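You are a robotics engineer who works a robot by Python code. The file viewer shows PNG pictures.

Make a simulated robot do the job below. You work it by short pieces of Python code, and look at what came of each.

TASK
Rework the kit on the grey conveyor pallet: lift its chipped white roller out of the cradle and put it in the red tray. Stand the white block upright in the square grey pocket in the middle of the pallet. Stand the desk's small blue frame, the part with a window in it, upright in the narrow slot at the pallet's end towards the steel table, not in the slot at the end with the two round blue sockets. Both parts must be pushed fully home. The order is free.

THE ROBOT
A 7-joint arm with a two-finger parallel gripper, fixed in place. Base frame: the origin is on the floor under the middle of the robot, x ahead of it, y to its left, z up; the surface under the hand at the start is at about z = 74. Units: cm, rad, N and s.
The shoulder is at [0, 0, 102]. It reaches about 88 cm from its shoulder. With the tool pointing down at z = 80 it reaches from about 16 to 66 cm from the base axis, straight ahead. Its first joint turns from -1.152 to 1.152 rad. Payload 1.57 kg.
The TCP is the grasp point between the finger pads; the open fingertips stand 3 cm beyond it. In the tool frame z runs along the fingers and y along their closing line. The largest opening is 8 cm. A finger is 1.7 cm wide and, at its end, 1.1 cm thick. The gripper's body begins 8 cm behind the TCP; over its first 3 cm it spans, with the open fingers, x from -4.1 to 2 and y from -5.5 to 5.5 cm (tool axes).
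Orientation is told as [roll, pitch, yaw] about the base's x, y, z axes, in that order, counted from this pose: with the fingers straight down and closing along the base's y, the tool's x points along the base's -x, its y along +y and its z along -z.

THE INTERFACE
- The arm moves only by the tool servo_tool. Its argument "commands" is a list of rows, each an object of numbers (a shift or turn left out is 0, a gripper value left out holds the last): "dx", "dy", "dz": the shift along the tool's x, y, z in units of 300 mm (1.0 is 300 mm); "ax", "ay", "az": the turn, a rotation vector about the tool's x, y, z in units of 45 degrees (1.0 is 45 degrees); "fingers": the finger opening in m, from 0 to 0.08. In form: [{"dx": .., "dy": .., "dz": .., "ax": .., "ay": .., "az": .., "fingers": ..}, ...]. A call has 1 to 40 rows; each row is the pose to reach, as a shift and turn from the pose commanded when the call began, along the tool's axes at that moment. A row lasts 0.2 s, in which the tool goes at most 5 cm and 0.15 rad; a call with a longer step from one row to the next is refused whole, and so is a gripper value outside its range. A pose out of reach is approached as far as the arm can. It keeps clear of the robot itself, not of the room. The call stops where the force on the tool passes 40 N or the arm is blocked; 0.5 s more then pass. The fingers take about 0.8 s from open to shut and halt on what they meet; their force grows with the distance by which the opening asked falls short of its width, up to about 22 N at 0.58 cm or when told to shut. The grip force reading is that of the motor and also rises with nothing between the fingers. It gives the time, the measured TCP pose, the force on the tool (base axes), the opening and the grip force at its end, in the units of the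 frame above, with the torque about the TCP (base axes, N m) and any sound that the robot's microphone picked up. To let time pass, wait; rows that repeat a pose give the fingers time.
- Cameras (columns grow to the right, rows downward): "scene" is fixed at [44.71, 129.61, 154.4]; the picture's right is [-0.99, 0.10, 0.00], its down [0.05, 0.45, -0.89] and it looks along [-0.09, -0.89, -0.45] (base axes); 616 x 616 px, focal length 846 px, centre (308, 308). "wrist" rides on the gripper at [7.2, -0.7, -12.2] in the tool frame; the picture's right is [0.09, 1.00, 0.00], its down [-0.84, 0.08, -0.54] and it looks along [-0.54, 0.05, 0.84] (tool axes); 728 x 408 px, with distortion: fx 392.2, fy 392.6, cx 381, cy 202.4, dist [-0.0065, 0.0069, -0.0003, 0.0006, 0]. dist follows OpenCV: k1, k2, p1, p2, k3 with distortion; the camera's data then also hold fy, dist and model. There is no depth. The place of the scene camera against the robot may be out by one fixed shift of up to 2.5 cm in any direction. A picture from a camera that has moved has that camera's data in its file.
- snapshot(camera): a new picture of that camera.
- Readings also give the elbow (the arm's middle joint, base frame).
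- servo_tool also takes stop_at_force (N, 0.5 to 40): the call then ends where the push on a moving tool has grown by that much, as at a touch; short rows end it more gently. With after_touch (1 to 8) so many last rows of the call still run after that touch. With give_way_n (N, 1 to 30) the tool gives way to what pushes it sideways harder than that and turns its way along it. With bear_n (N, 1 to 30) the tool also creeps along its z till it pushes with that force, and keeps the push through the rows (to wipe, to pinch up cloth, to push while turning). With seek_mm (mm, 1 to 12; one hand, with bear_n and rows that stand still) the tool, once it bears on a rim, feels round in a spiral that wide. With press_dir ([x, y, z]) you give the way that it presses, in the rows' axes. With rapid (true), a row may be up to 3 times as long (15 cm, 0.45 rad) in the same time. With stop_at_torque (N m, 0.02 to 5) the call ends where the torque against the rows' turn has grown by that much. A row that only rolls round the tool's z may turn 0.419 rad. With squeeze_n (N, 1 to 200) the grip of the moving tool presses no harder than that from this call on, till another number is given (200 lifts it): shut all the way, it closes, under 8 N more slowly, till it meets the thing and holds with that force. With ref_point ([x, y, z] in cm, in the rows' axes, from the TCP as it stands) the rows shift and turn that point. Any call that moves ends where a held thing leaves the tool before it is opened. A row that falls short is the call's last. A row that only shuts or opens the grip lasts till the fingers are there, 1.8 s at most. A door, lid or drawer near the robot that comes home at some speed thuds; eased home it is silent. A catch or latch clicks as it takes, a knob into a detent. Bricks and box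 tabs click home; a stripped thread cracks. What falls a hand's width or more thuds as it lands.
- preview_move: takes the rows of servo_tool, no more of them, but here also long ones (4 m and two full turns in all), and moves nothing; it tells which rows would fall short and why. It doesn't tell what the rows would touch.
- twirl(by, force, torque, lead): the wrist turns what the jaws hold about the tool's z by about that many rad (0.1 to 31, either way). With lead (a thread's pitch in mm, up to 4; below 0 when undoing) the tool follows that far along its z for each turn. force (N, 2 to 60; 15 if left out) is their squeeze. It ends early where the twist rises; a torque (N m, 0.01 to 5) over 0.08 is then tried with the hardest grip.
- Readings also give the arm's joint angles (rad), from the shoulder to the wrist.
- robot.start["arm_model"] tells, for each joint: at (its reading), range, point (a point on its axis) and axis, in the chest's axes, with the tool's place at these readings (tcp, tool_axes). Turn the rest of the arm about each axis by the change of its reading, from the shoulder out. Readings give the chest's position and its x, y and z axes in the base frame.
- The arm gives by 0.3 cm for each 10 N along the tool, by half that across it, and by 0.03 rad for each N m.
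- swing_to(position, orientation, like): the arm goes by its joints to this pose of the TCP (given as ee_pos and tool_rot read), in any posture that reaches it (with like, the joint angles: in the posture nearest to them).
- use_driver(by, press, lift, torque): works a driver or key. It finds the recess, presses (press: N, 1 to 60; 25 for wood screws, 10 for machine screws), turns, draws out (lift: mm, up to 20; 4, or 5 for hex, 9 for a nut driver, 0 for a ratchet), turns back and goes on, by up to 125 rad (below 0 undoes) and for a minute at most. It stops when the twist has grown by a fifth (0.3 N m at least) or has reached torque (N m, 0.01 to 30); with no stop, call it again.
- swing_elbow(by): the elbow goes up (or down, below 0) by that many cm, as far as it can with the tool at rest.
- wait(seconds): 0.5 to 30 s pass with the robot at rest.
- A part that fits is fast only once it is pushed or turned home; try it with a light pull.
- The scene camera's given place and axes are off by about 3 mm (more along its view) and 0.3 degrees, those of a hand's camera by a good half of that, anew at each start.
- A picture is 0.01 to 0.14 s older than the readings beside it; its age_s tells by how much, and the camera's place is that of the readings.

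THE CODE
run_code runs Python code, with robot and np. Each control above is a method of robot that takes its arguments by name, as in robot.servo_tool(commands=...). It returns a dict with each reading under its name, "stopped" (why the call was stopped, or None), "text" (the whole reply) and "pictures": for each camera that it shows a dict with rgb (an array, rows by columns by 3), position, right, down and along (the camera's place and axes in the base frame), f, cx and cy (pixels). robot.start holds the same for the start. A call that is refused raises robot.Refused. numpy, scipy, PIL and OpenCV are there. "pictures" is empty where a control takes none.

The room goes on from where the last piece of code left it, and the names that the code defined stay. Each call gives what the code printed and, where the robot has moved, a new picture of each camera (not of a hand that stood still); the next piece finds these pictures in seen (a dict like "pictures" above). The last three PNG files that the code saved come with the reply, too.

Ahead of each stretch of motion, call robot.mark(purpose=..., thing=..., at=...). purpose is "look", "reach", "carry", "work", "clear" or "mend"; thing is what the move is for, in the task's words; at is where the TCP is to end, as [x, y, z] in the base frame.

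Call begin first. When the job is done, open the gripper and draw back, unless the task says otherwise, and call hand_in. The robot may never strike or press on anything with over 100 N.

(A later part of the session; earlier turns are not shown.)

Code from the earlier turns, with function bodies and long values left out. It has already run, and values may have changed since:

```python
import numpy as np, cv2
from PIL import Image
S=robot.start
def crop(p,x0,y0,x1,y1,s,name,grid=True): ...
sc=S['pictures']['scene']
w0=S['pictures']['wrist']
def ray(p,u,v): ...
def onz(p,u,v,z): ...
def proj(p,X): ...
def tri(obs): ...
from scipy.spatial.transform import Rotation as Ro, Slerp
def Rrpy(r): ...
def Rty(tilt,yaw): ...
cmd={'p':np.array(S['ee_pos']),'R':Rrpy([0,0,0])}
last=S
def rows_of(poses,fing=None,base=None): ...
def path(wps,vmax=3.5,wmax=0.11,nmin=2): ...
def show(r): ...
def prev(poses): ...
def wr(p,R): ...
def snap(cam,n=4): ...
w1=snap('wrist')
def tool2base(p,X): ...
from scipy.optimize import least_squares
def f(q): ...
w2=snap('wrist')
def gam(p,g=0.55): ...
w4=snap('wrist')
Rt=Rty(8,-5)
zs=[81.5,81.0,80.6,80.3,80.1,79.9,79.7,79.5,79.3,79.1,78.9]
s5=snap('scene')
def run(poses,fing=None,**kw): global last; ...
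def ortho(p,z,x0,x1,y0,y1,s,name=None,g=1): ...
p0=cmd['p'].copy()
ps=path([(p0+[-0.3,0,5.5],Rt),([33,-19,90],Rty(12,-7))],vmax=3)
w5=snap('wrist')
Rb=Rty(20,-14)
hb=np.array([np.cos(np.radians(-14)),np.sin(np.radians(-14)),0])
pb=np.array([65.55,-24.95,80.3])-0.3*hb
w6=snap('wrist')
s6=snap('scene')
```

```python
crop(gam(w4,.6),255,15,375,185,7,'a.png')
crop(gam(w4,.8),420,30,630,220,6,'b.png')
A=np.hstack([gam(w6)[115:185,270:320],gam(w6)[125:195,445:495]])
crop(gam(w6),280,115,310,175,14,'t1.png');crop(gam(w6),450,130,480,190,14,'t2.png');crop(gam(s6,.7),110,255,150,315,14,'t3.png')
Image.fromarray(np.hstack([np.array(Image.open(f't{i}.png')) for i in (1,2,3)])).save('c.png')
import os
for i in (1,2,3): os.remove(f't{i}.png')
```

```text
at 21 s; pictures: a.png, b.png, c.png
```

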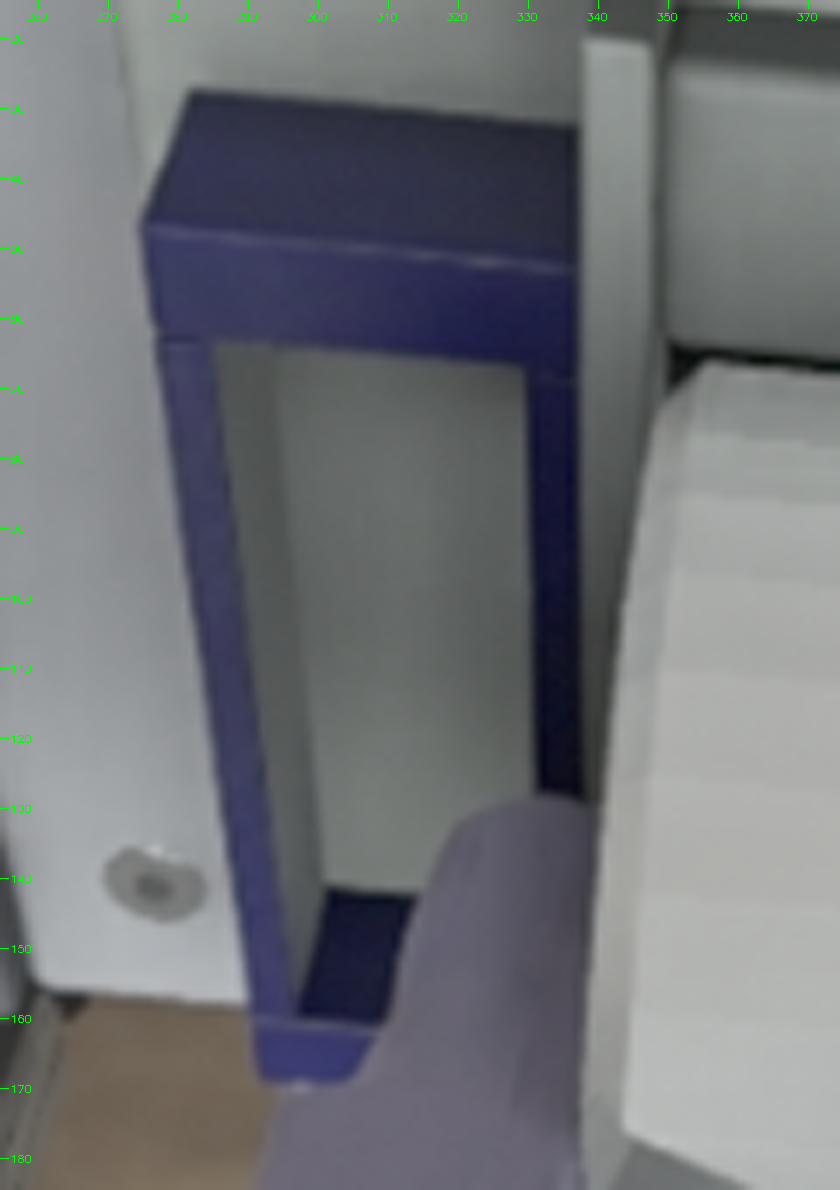

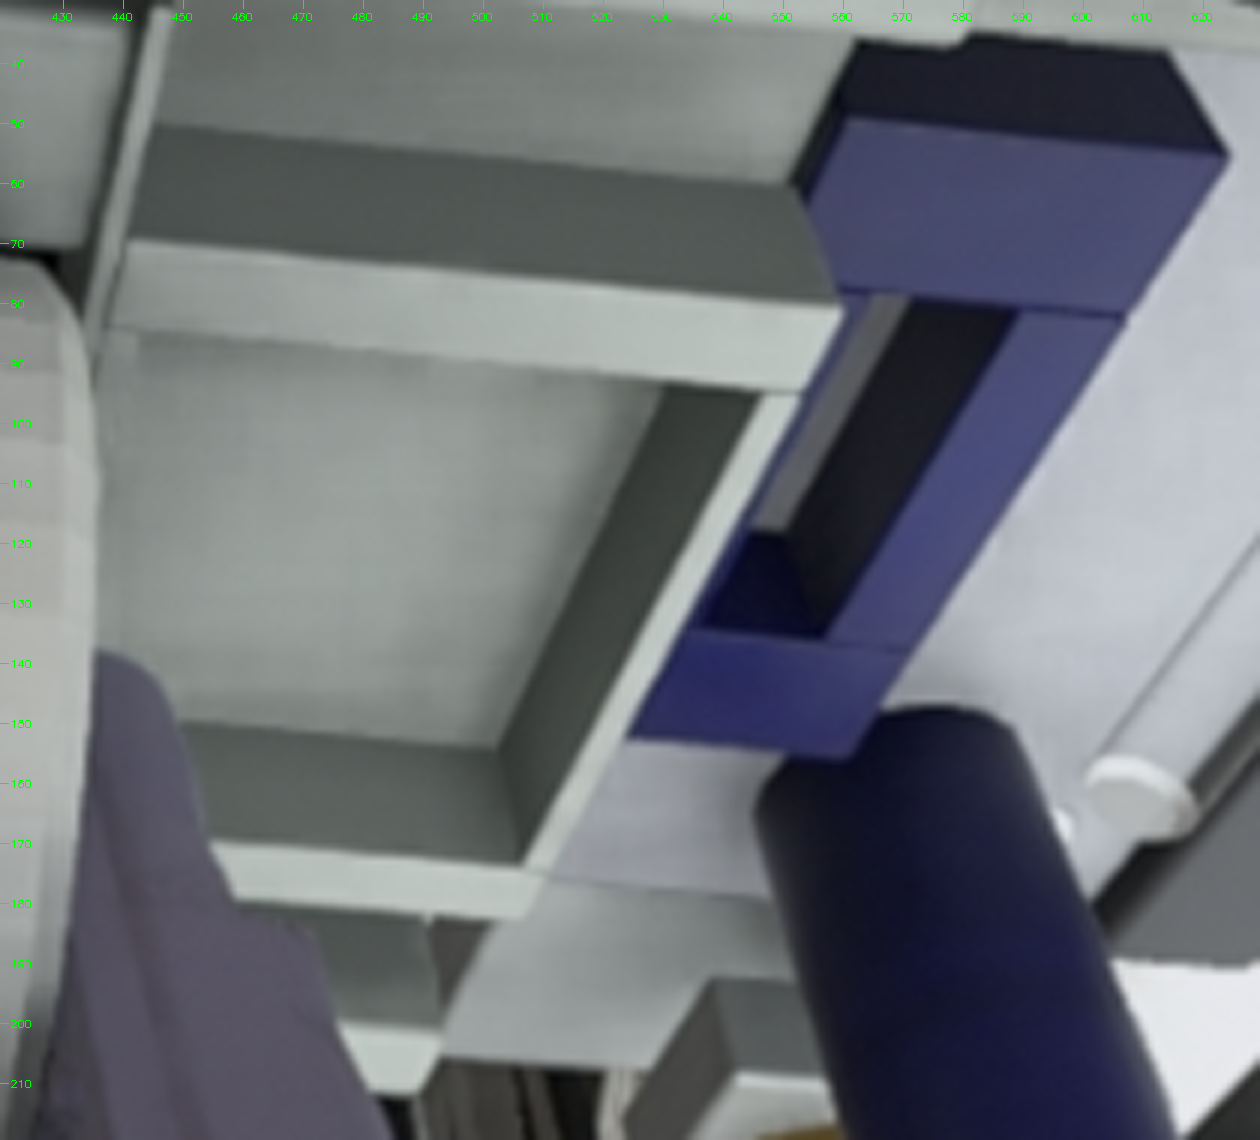

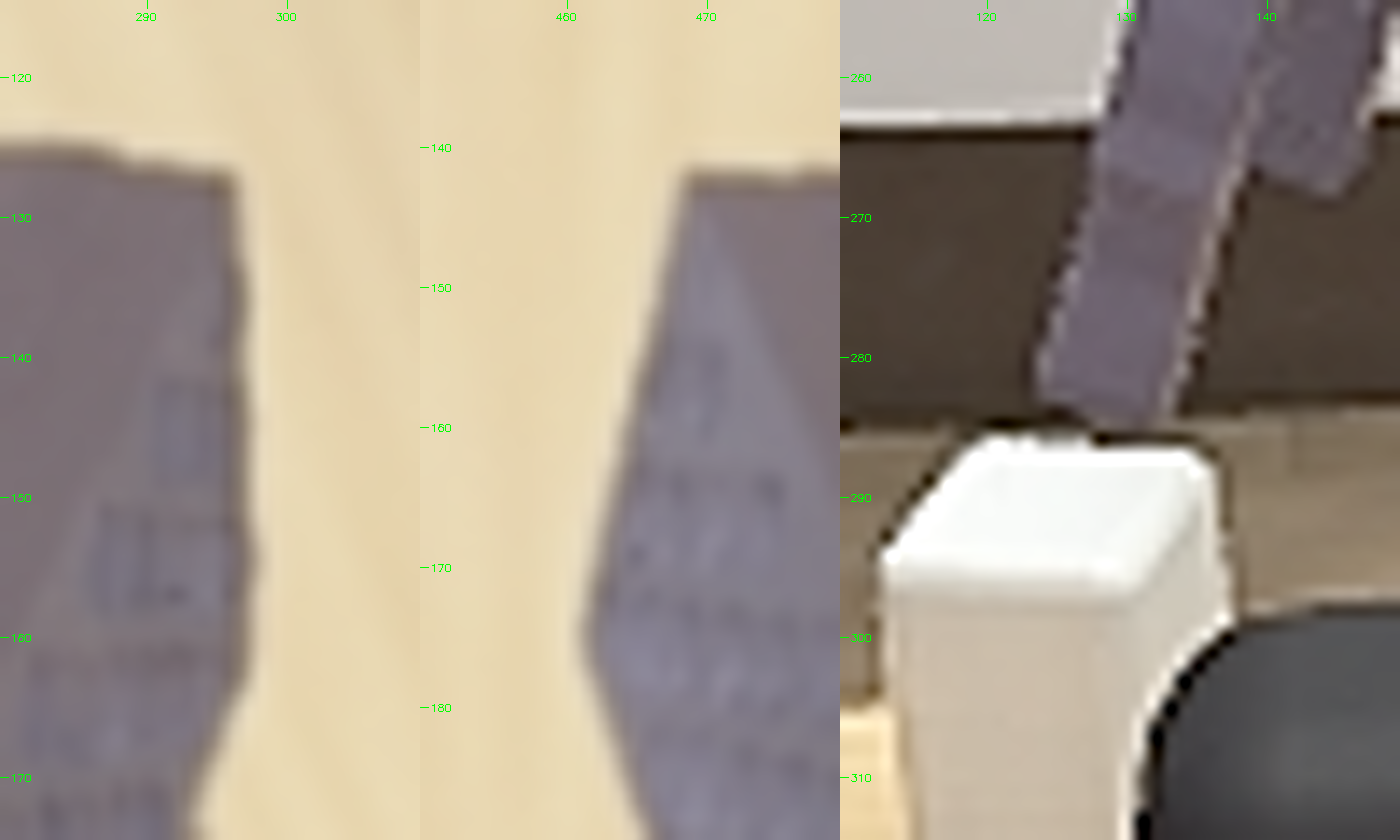

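```python
for p in (sc,w0):
    p['ee']=np.array(S['ee_pos']);p['rot']=np.array(S['tool_rot']);p['f32']=p['rgb'].astype(np.float32)
V={'w0':w0,'w1':w1,'w2':w2,'w4':w4,'w5':w5,'w6':w6}
OB={'screw1':{'s':(225.5,425),'w1':(295.2,7.7)},
'screw2':{'s':(228,494.7),'w1':(304.7,139.7),'w2':(299.6,102),'w4':(276.5,141.2)},
'slot++':{'s':(241.6,467),'w1':(316.2,146.3),'w2':(316.5,112.5),'w4':(296.7,160)},
'slot+-':{'s':(240.3,438.5),'w1':(314.6,99.5),'w2':(312.7,33.7),'w4':(284.8,63.2)},
'slot++f':{'w1':(317.8,138.3),'w2':(319.7,99.8),'w4':(301.3,141.3)},
'slotO+-':{'s':(237.5,435.8),'w1':(311.2,92.4),'w2':(306.3,21.7),'w4':(274.6,46.6)},
'slotO++':{'s':(239.3,470.6),'w1':(313.6,151.2),'w2':(312.8,119.5),'w4':(291.4,169)},
'slotOf':{'w1':(312.7,84.6),'w2':(310.3,8.7),'w4':(281.8,27.3)},
'pock--':{'s':(328.6,434.2),'w1':(428.8,112.4),'w2':(500,57.8),'w4':(546.6,94.8)},
'pock-+':{'s':(333.8,459.4),'w1':(420.3,152.8),'w2':(476.5,123.3),'w4':(506.7,174)},
'pock-+f':{'w2':(474.3,109.7),'w4':(502.5,154.3)},
'pockO--':{'s':(330.5,431),'w1':(433,106),'w2':(508.4,46.6),'w4':(560.3,80.5)},
'pockO-+':{'s':(337,463),'w1':(422,158),'w2':(477.7,131),'w4':(507,182.7)},
's2b':{'s':(350.5,458.3),'w1':(444.2,133.5),'w2':(514.3,93.7),'w4':(557,136)},
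's2o':{'s':(358.3,464.3),'w1':(448.5,144),'w4':(561.5,156)},
's2n':{'s':(351.7,435.4),'w1':(461.7,95.3),'w4':(624.3,55.3)},
'wallfar':{'s':(336.3,471),'w1':(416,174.8),'w2':(465.7,156.3),'w4':(489.3,212)},
'stud1':{'s':(228,302.6),'w0':(372.6,82.6),'w5':(448.4,254.5)},
'stud2':{'s':(212,302.6),'w0':(368.7,104.6),'w5':(441.2,278.2)},
'tongueR':{'s':(234.7,345.8),'w0':(378.7,59.3),'w5':(446.6,164.7)},
}
# fingertips: (view, camera, gap, sx, sy, extra y, uv, sigma)
FT=[('w2','w',7.98,1,1,0,(480.7,143),.7),('w2','w',7.98,1,-1,0,(284.5,126),.7),('w6','w',7,1,1,0,(468.3,141.8),.7),('w6','w',7,1,-1,0,(296.5,127),.7),
('w6','w',7,-1,1,0,(460.7,175.3),.7),('w6','w',7,-1,-1,0,(298,161.5),.7),
('w1','s',7.98,-1,-1,0,(244.6,275.2),.7),('w1','s',7.98,-1,1,0,(315.3,271.7),.7),('w2','s',7.98,-1,-1,0,(237,387),.7),('w2','s',7.98,-1,1,0,(311.5,383),.7),
('w0','s',7.98,0,1,.7,(265,116.3),.7),('w6','s',7,0,1,.7,(127.3,284.2),.7),('w6','s',7,1,-1,0,(145.3,269),.7)]
def adj(p,dt,dr,world=False,dv=None):
    q=dict(p); R=np.eye(3) if world else Rrpy(p['rot'])
    M=Ro.from_rotvec(R@dr).as_matrix(); pos=p['position']+R@dt
    if dv is not None:
        N=Ro.from_rotvec(dv[3:]).as_matrix(); M=N@M; pos=p['ee']+dv[:3]+N@(pos-p['ee'])
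    q['position']=pos
    for k in('right','down','along'): q[k]=M@p[k]
    return q
def BA():
    global CW,CS,PT,DV,FG
    names=list(OB); vs=list(V)
    X0=[tri([((sc if v=='s' else V[v]),*uv) for v,uv in OB[n].items()])[0] for n in names]
    def un(x): return x[:6],x[6:12],x[12:15],dict(zip(vs,x[15:15+6*len(vs)].reshape(-1,6))),dict(zip(names,x[15+6*len(vs):].reshape(-1,3)))
    def res(x):
        cw,cs,fg,dv,pt=un(x); C={v:adj(V[v],cw[:3],cw[3:],dv=dv[v]) for v in vs}; C['s']=adj(sc,cs[:3],cs[3:],True)
        e=[cw[:3]/.18,cw[3:]/.0035,cs[:3]/1.5,cs[3:]/.006,fg/.12]+[dv[v]/np.r_[[.03]*3,[.0015]*3] for v in vs]
        for n in names:
            for v,uv in OB[n].items(): e.append((proj(C[v],pt[n])[0]-uv)/.45)
        for v,c,g,sx,sy,ey,uv,sg in FT:
            Xt=np.array([sx*(.85+fg[0]),sy*(g/2+fg[1]+ey),3+fg[2]])
            X=V[v]['ee']+dv[v][:3]+Ro.from_rotvec(dv[v][3:]).as_matrix()@Rrpy(V[v]['rot'])@Xt
            e.append((proj(C[v] if c=='w' else C['s'],X)[0]-uv)/sg)
        return np.concatenate(e)
    o=least_squares(res,np.r_[np.zeros(15+6*len(vs)),np.ravel(X0)],x_scale='jac')
    sd=np.sqrt(np.diag(np.linalg.inv(o.jac.T@o.jac)))
    CW,CS,FG,DV,PT=un(o.x); s=un(sd)
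    print('rms',np.sqrt(np.mean(o.fun**2)),np.abs(o.fun).max());print('cw',CW[:3],CW[3:]*1000,s[0][:3]);print('cs',CS[:3],CS[3:]*1000,s[1][:3]);print('fg',FG)
    for v in vs: print(v,DV[v][:3],DV[v][3:]*1000)
    for n in names: print(n,PT[n],s[4][n])
BA()
def W(p,v=None): return adj(p,CW[:3],CW[3:],dv=DV.get(v))
def SC(p): return adj(p,CS[:3],CS[3:],True)
```

```text
rms 0.6706593219270343 3.226127744380928
cw [ 0.02 -0.03 -0.01] [ 2.05 -2.1   1.56] [0.04 0.03 0.11]
cs [ 0.7  -0.99 -0.67] [-1.96 -1.05 -2.92] [0.15 0.24 0.23]
fg [-0.09  0.09 -0.06]
w0 [ 0.01 -0.02  0.01] [-1.23 -1.49 -0.34]
w1 [-0.02  0.01  0.  ] [0.23 0.08 0.91]
w2 [-0.05 -0.05 -0.05] [-1.49  1.27 -0.36]
w4 [0.05 0.04 0.04] [ 0.42 -0.29 -0.73]
w5 [-0.    0.01  0.  ] [0.21 0.15 0.48]
w6 [-0.    0.01 -0.01] [ 0.04  0.04 -0.11]
screw1 [46.49 41.96 94.47] [0.04 0.06 0.12]
screw2 [46.49 55.21 94.46] [0.04 0.07 0.11]
slot++ [44.88 53.83 96.98] [0.03 0.07 0.11]
slot+- [44.86 48.54 97.01] [0.03 0.06 0.11]
slot++f [44.93 54.12 95.38] [0.06 0.22 0.26]
slotO+- [45.16 47.92 96.97] [0.03 0.06 0.11]
slotO++ [45.17 54.45 97.01] [0.03 0.07 0.11]
slotOf [45.19 47.98 95.55] [0.07 0.17 0.3 ]
pock-- [34.74 48.82 97.02] [0.04 0.06 0.11]
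pock-+ [34.7  53.52 96.99] [0.04 0.06 0.11]
pock-+f [34.68 53.55 95.63] [0.1  0.2  0.24]
pockO-- [34.48 48.16 96.98] [0.04 0.06 0.11]
pockO-+ [34.44 54.18 96.97] [0.04 0.07 0.11]
s2b [32.61 51.92 95.76] [0.04 0.06 0.11]
s2o [31.88 53.12 95.82] [0.04 0.07 0.11]
s2n [31.9  47.59 95.76] [0.04 0.06 0.11]
wallfar [34.78 56.14 97.4 ] [0.04 0.07 0.11]
stud1 [ 45.55 -14.78  83.22] [0.08 0.05 0.12]
stud2 [ 48.53 -15.07  83.19] [0.09 0.06 0.12]
tongueR [ 44.66 -14.09  74.31] [0.09 0.06 0.14]
at 21 s; pictures: none, as the robot has not moved
```

```python
Image.fromarray(np.vstack([ortho(W(w4,'w4'),97,33.5,46,47,55.5,60,g=.7),ortho(SC(s5),97,33.5,46,47,55.5,60,g=1.2)])).save('a.png')
def sdbox(o,d,q):
    cx,cy,zt,yaw,a,b,zb,rr=q
    t0=(np.array([cx,cy,(zt+zb)/2])-o)@d; P=o+np.outer(t0+np.linspace(-6,6,601),d)-[cx,cy,(zt+zb)/2]
    P=P@Ro.from_euler('z',yaw).as_matrix(); Q=np.abs(P)-(np.array([a/2,b/2,(zt-zb)/2])-rr)
    return (np.linalg.norm(np.maximum(Q,0),axis=1)+np.minimum(Q.max(1),0)-rr).min()/t0
sil=[(W(w6,'w6'),[(360,29.4),(385,31.8),(408,34.2),(346,45),(342.2,70),(338.3,95),(418,50),(419,75),(420,100),(336.4,120),(336.6,142),(418.2,125),(413.2,148),(348,155.2),(375,158),(402,160.2)]),
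(SC(s5),[(112.8,300),(115.6,324),(136.8,292),(137.5,297),(124,285.7),(132,286.3),(116,290),(120,328.2),(128,329)])]
c0=W(w0,'w0'); sil.append((c0,[tuple(proj(w0,[x,y,81.5])[0]) for x,y in [(67.75,24.2*-1),(67.2,-26.5),(65.2,-22.55),(67,-23.02),(64.3,-26.82),(66.2,-27.28),(62,-26),(62,-21.8)]]))
def fb(q): return [sdbox(*ray(c,*uv),q)*c['f'] for c,L in sil for uv in L]+[(q[6]-74.1)/.2,(q[7]-.4)/.05]
o=least_squares(fb,[65.55,-24.9,81.5,-.24,3.75,4.2,74,.4],diff_step=1e-4,x_scale='jac');print(o.x,np.degrees(o.x[3]),o.fun);QB=o.x
print(np.sqrt(np.diag(np.linalg.inv(o.jac.T@o.jac)))*.4)
print('slot -x wall',onz(W(w4,'w4'),329.7,67,97),onz(W(w4,'w4'),330.8,120,97),onz(W(w2,'w2'),343.8,70,97))
print('pocket +x wall',onz(W(w4,'w4'),443,85,97),onz(W(w2,'w2'),425,49.5,97),onz(W(w1,'w1'),378.7,149.5,97),onz(SC(s5),293.4,436.8,97))
```

```text
[ 65.81 -25.19  81.88  -0.25   3.67   4.32  74.22   0.4 ] -14.529222331731713 [-0.17  0.03  0.04  0.11  0.02  0.03  0.25  0.08 -0.07  0.03 -0.23 -0.24 -0.17 -0.35  0.06 -0.09  0.07  0.07 -0.05  0.13  0.41  0.33  0.21 -0.37 -0.15  0.2
  0.41  0.2   0.16  0.1  -0.05 -0.24  0.25  0.6   0.05]
[0.03 0.01 0.04 0.01 0.05 0.02 0.05 0.02]
slot -x wall [43.18 48.52 97.  ] [43.18 51.1  97.  ] [43.22 50.56 97.  ]
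pocket +x wall [38.82 48.84 97.  ] [38.86 48.8  97.  ] [38.82 53.56 97.  ] [38.79 48.85 97.  ]
at 21 s; pictures: a.png
```

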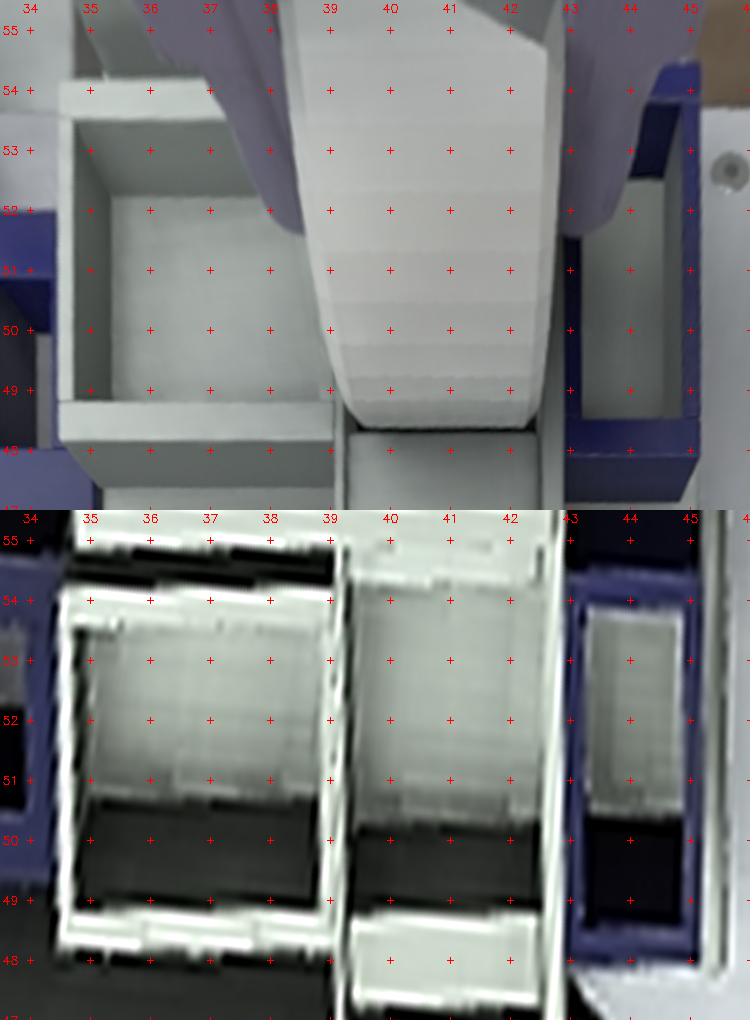

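```python
yb=np.degrees(QB[3]);Rb=Rty(20,yb); hb=np.array([np.cos(QB[3]),np.sin(QB[3]),0]); pb=np.array([QB[0],QB[1],80.5])-0.3*hb
robot.mark(purpose='reach',thing='white block',at=pb.tolist())
r=run(path([(pb,Rb)],vmax=2.2),fing=0.06)
if not r['stopped'] and np.linalg.norm(r['force'])<3:
    w7=snap('wrist')
    r=run([(pb,Rb)],fing=0.0)
    w8=snap('wrist'); s8=snap('scene')
    Image.fromarray(np.hstack([cv2.resize(w['rgb'][30:340,270:500],None,fx=3,fy=3,interpolation=cv2.INTER_CUBIC) for w in (w7,w8)])).save('a.png')
print(pb)
```

```text
{'t': 22.3, 'ee_pos': [65.42, -25.2, 80.51], 'tool_rot': [0.002, -0.35, -0.254], 'force': [0.8, 0.8, 1.0], 'torque': [-0.01, -0.01, -0.01], 'finger_gap': 6.0, 'grasp_force': 0.0, 'joint angles': [0.38, 1.164, 0.117, 0.761, 0.068, 0.754, -0.169], 'stopped': None}
{'t': 23.0, 'ee_pos': [65.41, -25.19, 80.49], 'tool_rot': [0.003, -0.351, -0.257], 'force': [0.3, 0.1, 0.2], 'torque': [-0.03, 0.01, 0.0], 'finger_gap': 0.01, 'grasp_force': 17.4, 'joint angles': [0.38, 1.162, 0.119, 0.761, 0.068, 0.752, -0.169], 'stopped': None}
[ 65.52 -25.12  80.5 ]
at 23 s; pictures: scene, wrist, a.png
```

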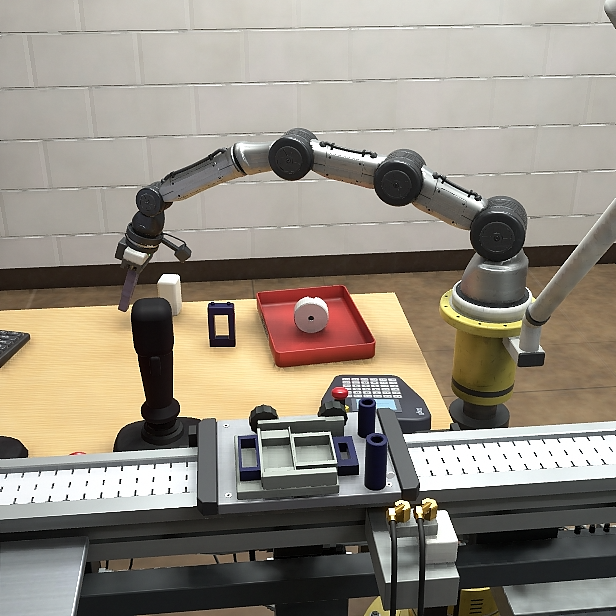

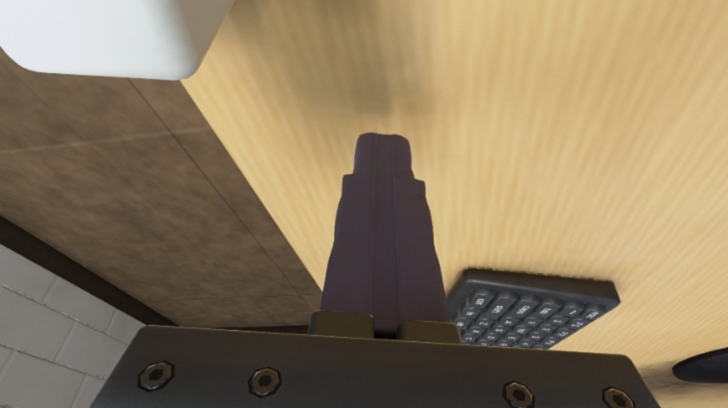

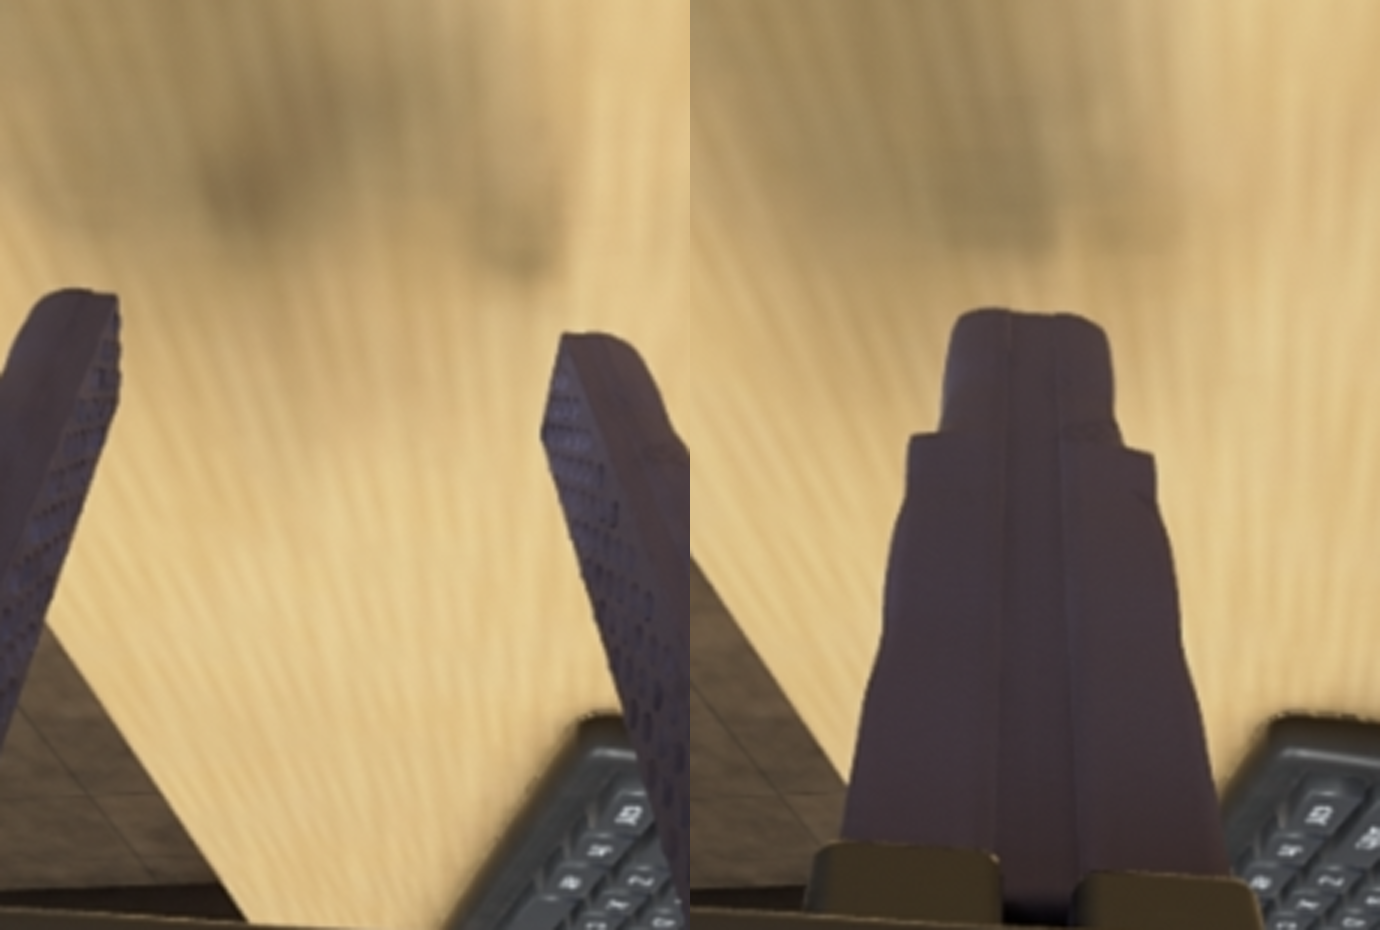

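```python
w9=snap('wrist'); s9=snap('scene')
Image.fromarray(np.vstack([w7['rgb'],w9['rgb']])).save('a.png')
crop(s9,140,225,210,330,10,'b.png')
d=np.abs(s9['f32']-s6['f32']).max(2);Image.fromarray(np.clip(d*4,0,255).astype(np.uint8)).save('c.png')
print(onz(SC(s9),169,279,81.88),onz(W(w9),190,80,81.88),onz(W(w9),10,70,81.88))
print('desk edge',onz(W(w0,'w0'),234,0,74.2),onz(W(w0,'w0'),246,135,74.2),onz(W(w0,'w0'),266,330,74.2))
```

```text
[ 57.26 -29.64  81.88] [ 59.26 -28.63  81.88] [ 58.41 -32.6   81.88]
desk edge [ 38.59 -34.63  74.2 ] [ 58.62 -34.9   74.2 ] [107.56 -34.99  74.2 ]
at 23 s; pictures: a.png, b.png, c.png
```

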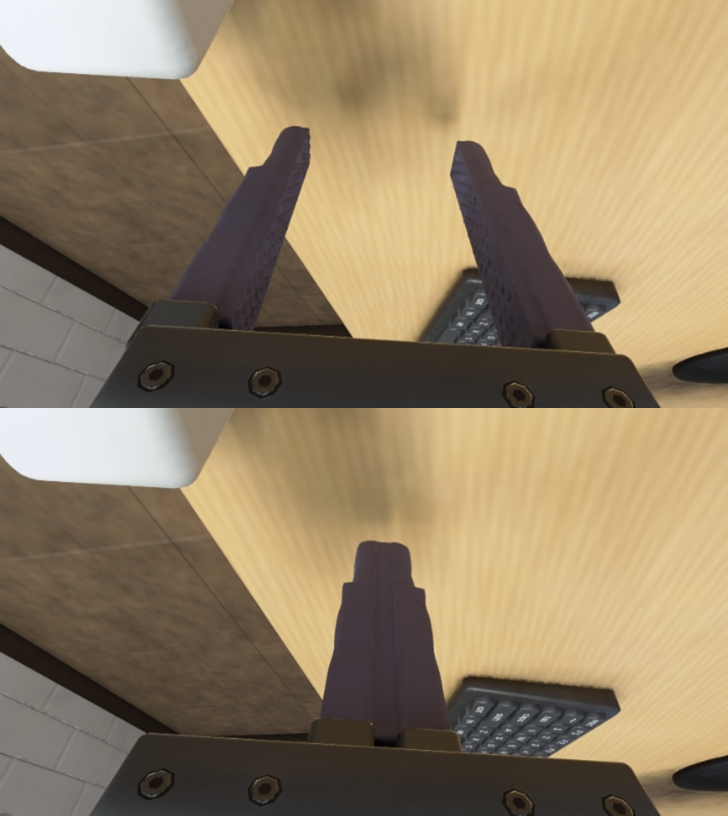

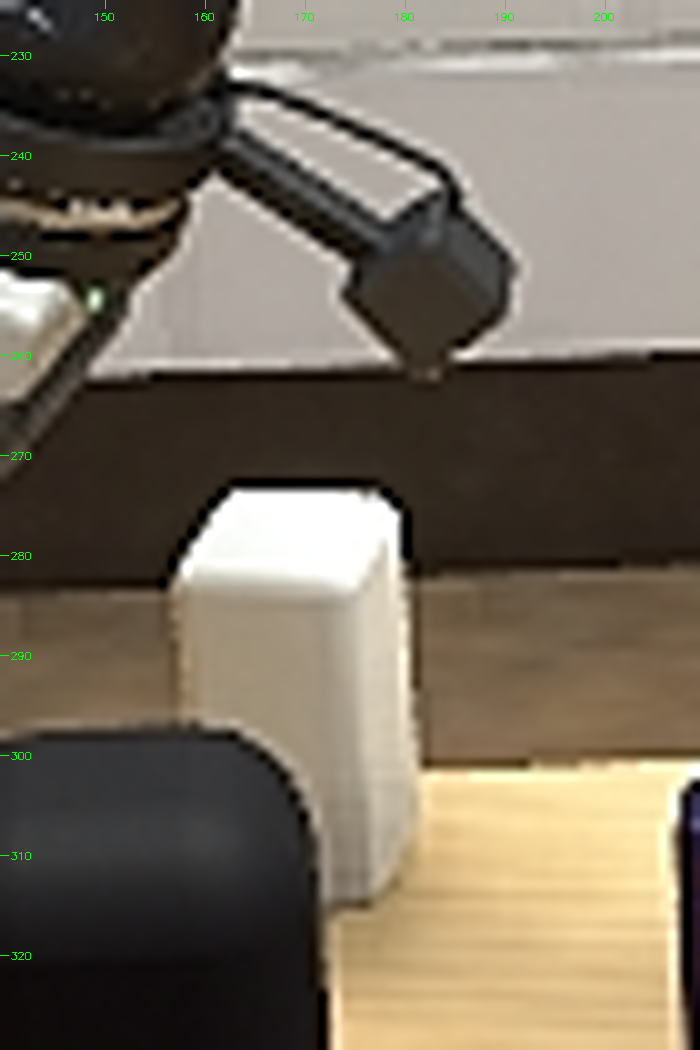

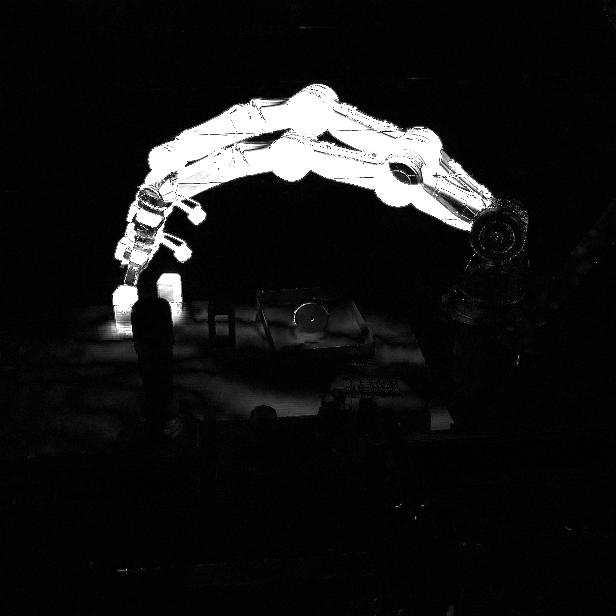

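```python
def fitblock(sil,x0):
    def g(x):
        q=QB.copy();q[[0,1,3]]=x; return [sdbox(*ray(c,*uv),q)*c['f'] for c,L in sil for uv in L]
    o=least_squares(g,x0,diff_step=1e-4,x_scale='jac');print(o.x,np.degrees(o.x[2]),o.fun);return o.x
ssil=(SC(s9),[(157,286),(157.6,295),(179.9,280),(181.6,303),(166,273.2),(174,273.4),(159.5,277.5),(174.5,315.3)])
xb=fitblock([(W(w9),[(50,71.5),(110,75.5),(170,79),(210,45),(230,9)]),ssil],[57.1,-30.1,-.25])
Rb=Rty(20,np.degrees(xb[2])); hb=np.array([np.cos(xb[2]),np.sin(xb[2]),0]); pb=np.array([xb[0],xb[1],80.5])-0.3*hb
robot.mark(purpose='mend',thing='white block',at=pb.tolist())
ps=path([(cmd['p']+[-2.5,0,6.5],Rb),(pb-8.3*Rb[:,2],Rb)],vmax=3)
r=run(ps,fing=0.07)
w10=snap('wrist'); s10=snap('scene')
crop(w10,310,0,460,180,6,'b.png')
```

```text
[ 57.23 -30.29  -0.22] -12.749510735961795 [-0.29 -0.24 -0.47 -0.46  0.28  1.4   1.6  -0.82 -0.88  0.45  0.63  1.39 -0.2 ]
{'t': 25.1, 'ee_pos': [54.2, -29.63, 88.3], 'tool_rot': [0.001, -0.347, -0.225], 'force': [0.1, 0.5, 0.2], 'torque': [-0.05, 0.04, -0.02], 'finger_gap': 7.03, 'grasp_force': 0.1, 'joint angles': [0.539, 0.721, 0.274, 1.196, 0.183, 0.628, -0.449], 'stopped': None}
at 25 s; pictures: scene, wrist, b.png
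```

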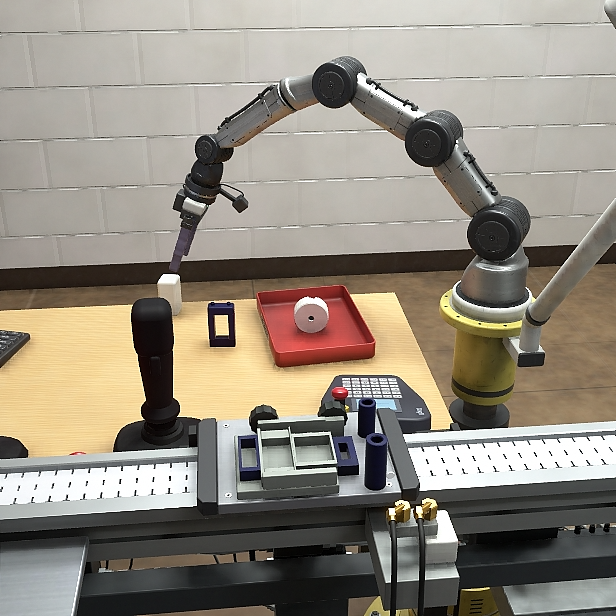

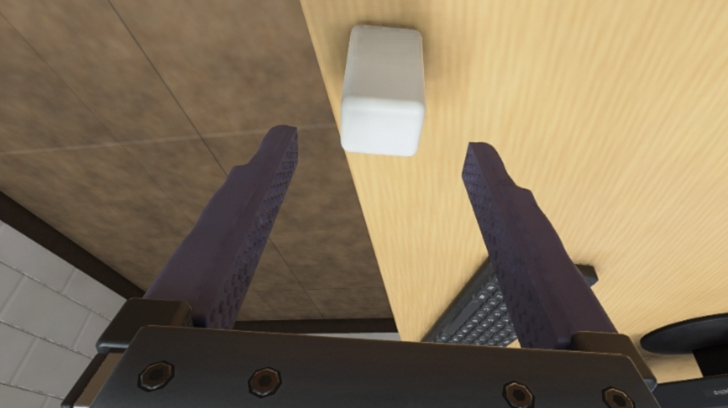

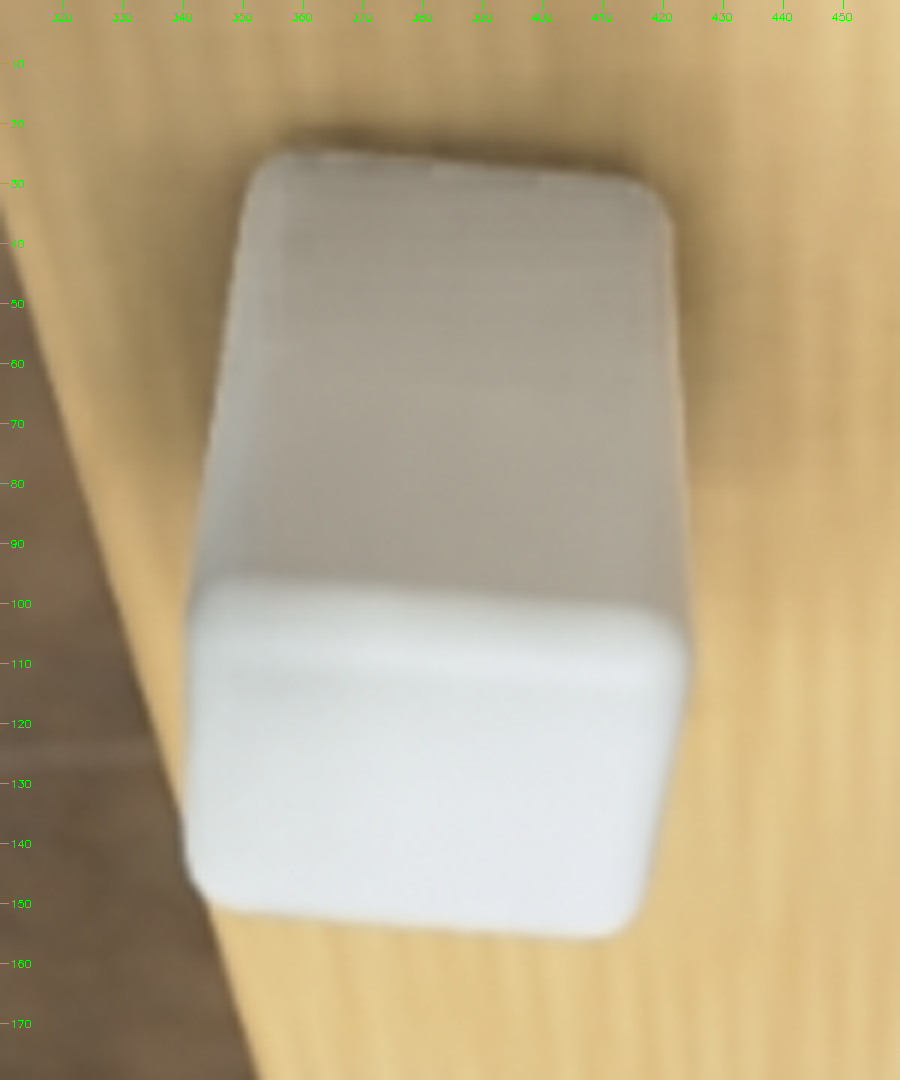

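```python
xb=fitblock([(W(w10),[(363,24.3),(388,26.6),(412,29),(349.6,40),(345.7,65),(341.9,90),(422.4,45),(423.6,70),(424.8,95),(340.3,115),(340.2,137),(423.2,120),(418,143),(353,151.6),(380,154),(407,156.2)]),ssil],xb)
Rb=Rty(20,np.degrees(xb[2])); hb=np.array([np.cos(xb[2]),np.sin(xb[2]),0]); pb=np.array([xb[0],xb[1],80.5])-0.3*hb
robot.mark(purpose='reach',thing='white block',at=pb.tolist())
r=run(path([(pb,Rb)],vmax=2.2),fing=0.06)
w11=snap('wrist'); col=w11['f32'][200:230,360:400].mean((0,1));print(col,pb)
if not r['stopped'] and np.linalg.norm(r['force'])<3 and col[2]>0.88*col[0]:
    r=run([(pb,Rb)],fing=0.0)
    w12=snap('wrist'); s12=snap('scene')
    crop(w11,290,60,480,290,5,'a.png');crop(w12,290,60,480,290,5,'b.png')
```

```text
[ 57.36 -30.39  -0.22] -12.861390722849812 [-0.36 -0.14 -0.1  -0.17  0.01  0.09  0.24  0.02 -0.17 -0.2  -0.27 -0.37 -0.36 -0.68 -0.59 -0.69  0.83  1.03 -0.26 -0.31  0.32  0.51  0.81 -0.06]
{'t': 26.7, 'ee_pos': [57.16, -30.65, 80.49], 'tool_rot': [0.002, -0.348, -0.221], 'force': [0.4, 0.8, 0.1], 'torque': [-0.03, 0.01, -0.03], 'finger_gap': 6.0, 'grasp_force': 0.1, 'joint angles': [0.525, 0.925, 0.274, 1.045, 0.192, 0.574, -0.447], 'stopped': None}
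[168.03 173.99 172.38] [ 57.07 -30.32  80.5 ]
{'t': 27.6, 'ee_pos': [57.16, -30.65, 80.49], 'tool_rot': [0.002, -0.348, -0.221], 'force': [0.7, 0.1, 0.1], 'torque': [0.01, 0.01, -0.02], 'finger_gap': 4.39, 'grasp_force': 22.2, 'joint angles': [0.525, 0.925, 0.274, 1.045, 0.19, 0.572, -0.447], 'stopped': None}
at 28 s; pictures: scene, wrist, a.png, b.png
```

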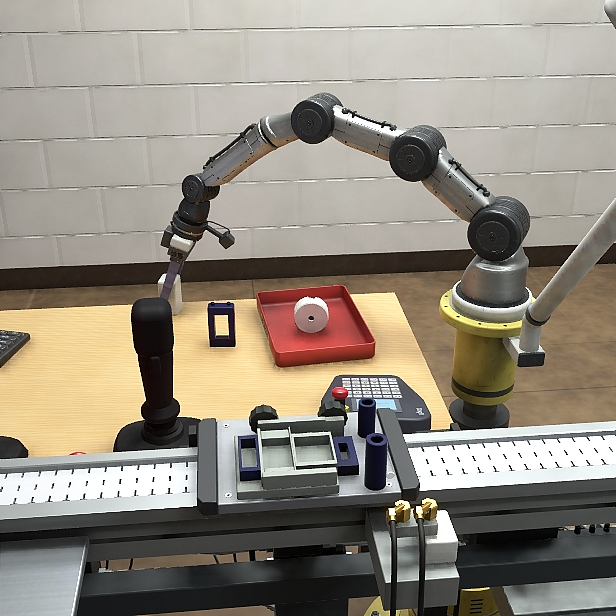

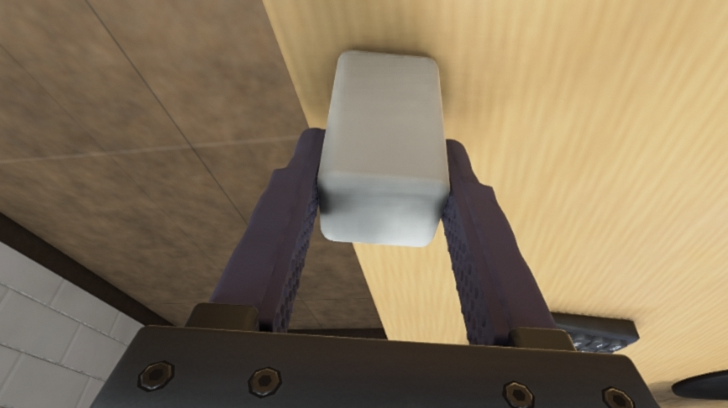

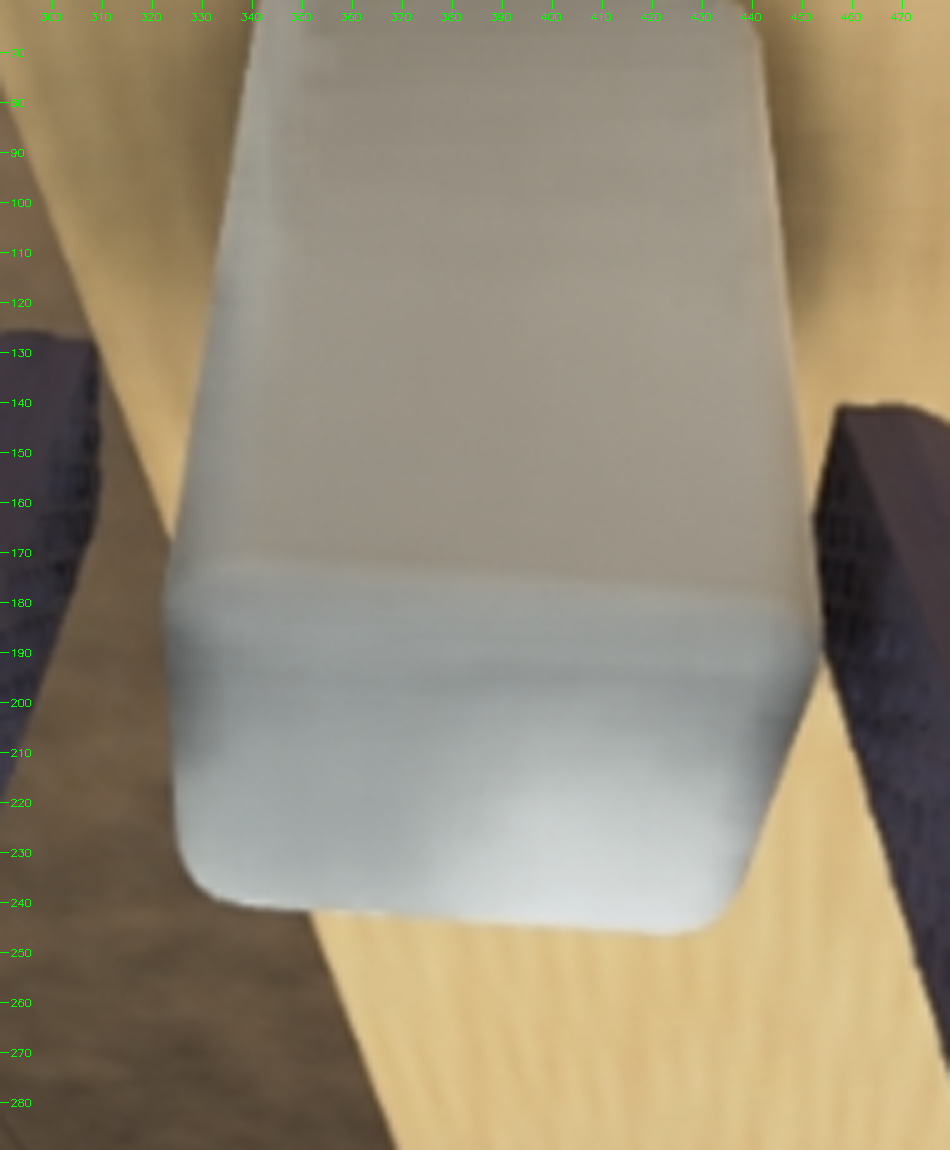

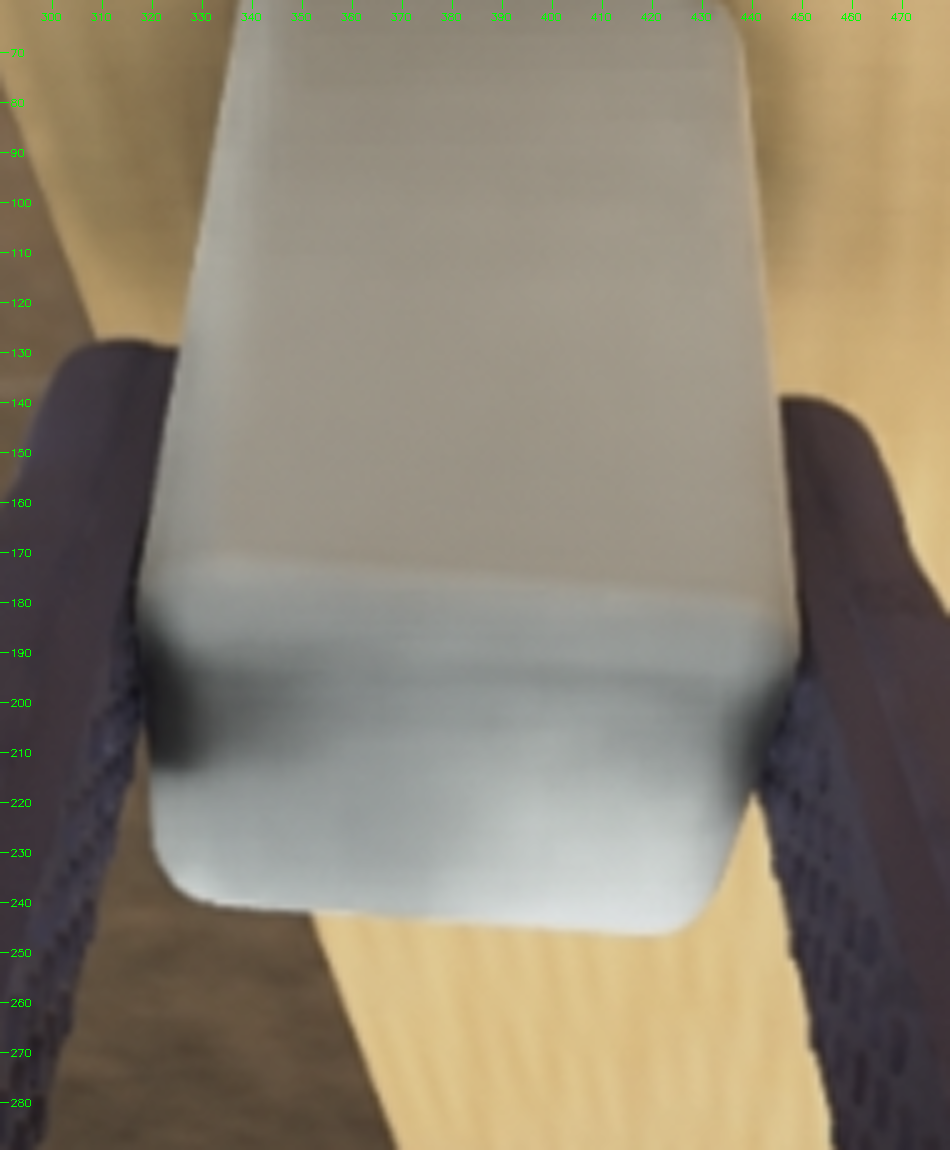

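```python
Rp=Rty(20,0); ph=np.array([36.77-0.2,51.17,104.3])
ps=path([(pb+[-0.5,0.3,5],Rb),([49,-12,100],Rty(20,-9)),([40.5,22,109],Rty(20,-3)),([36.8,47,108.5],Rp),(ph+[0,0,1.5],Rp),(ph,Rp)],vmax=3.8)
print(len(ps),max(wr(*x) for x in ps),max(np.linalg.norm(ps[i+1][0]-ps[i][0]) for i in range(len(ps)-1)))
t=robot.preview_move(commands=rows_of(ps+[(ph-[0,0,3],Rp)]))['text'];print(t)
if 'every row' in t:
    robot.mark(purpose='carry',thing='white block',at=[36.57,51.17,101.9])
    r=run(ps)
    w13=snap('wrist'); s13=snap('scene')
    crop(w13,280,0,490,270,5,'a.png');crop(s13,270,350,360,490,8,'b.png')
```

```text
28 63.481846030912834 4.328697724142367
every row is in reach
{'t': 33.6, 'ee_pos': [36.62, 51.12, 104.05], 'tool_rot': [0.004, -0.348, -0.004], 'force': [-0.2, -0.2, -1.6], 'torque': [0.05, 0.03, 0.02], 'finger_gap': 4.39, 'grasp_force': 22.4, 'joint angles': [-1.052, 0.82, 0.056, 0.768, -0.307, 1.328, 1.105], 'stopped': None}
at 34 s; pictures: scene, wrist, a.png, b.png
```

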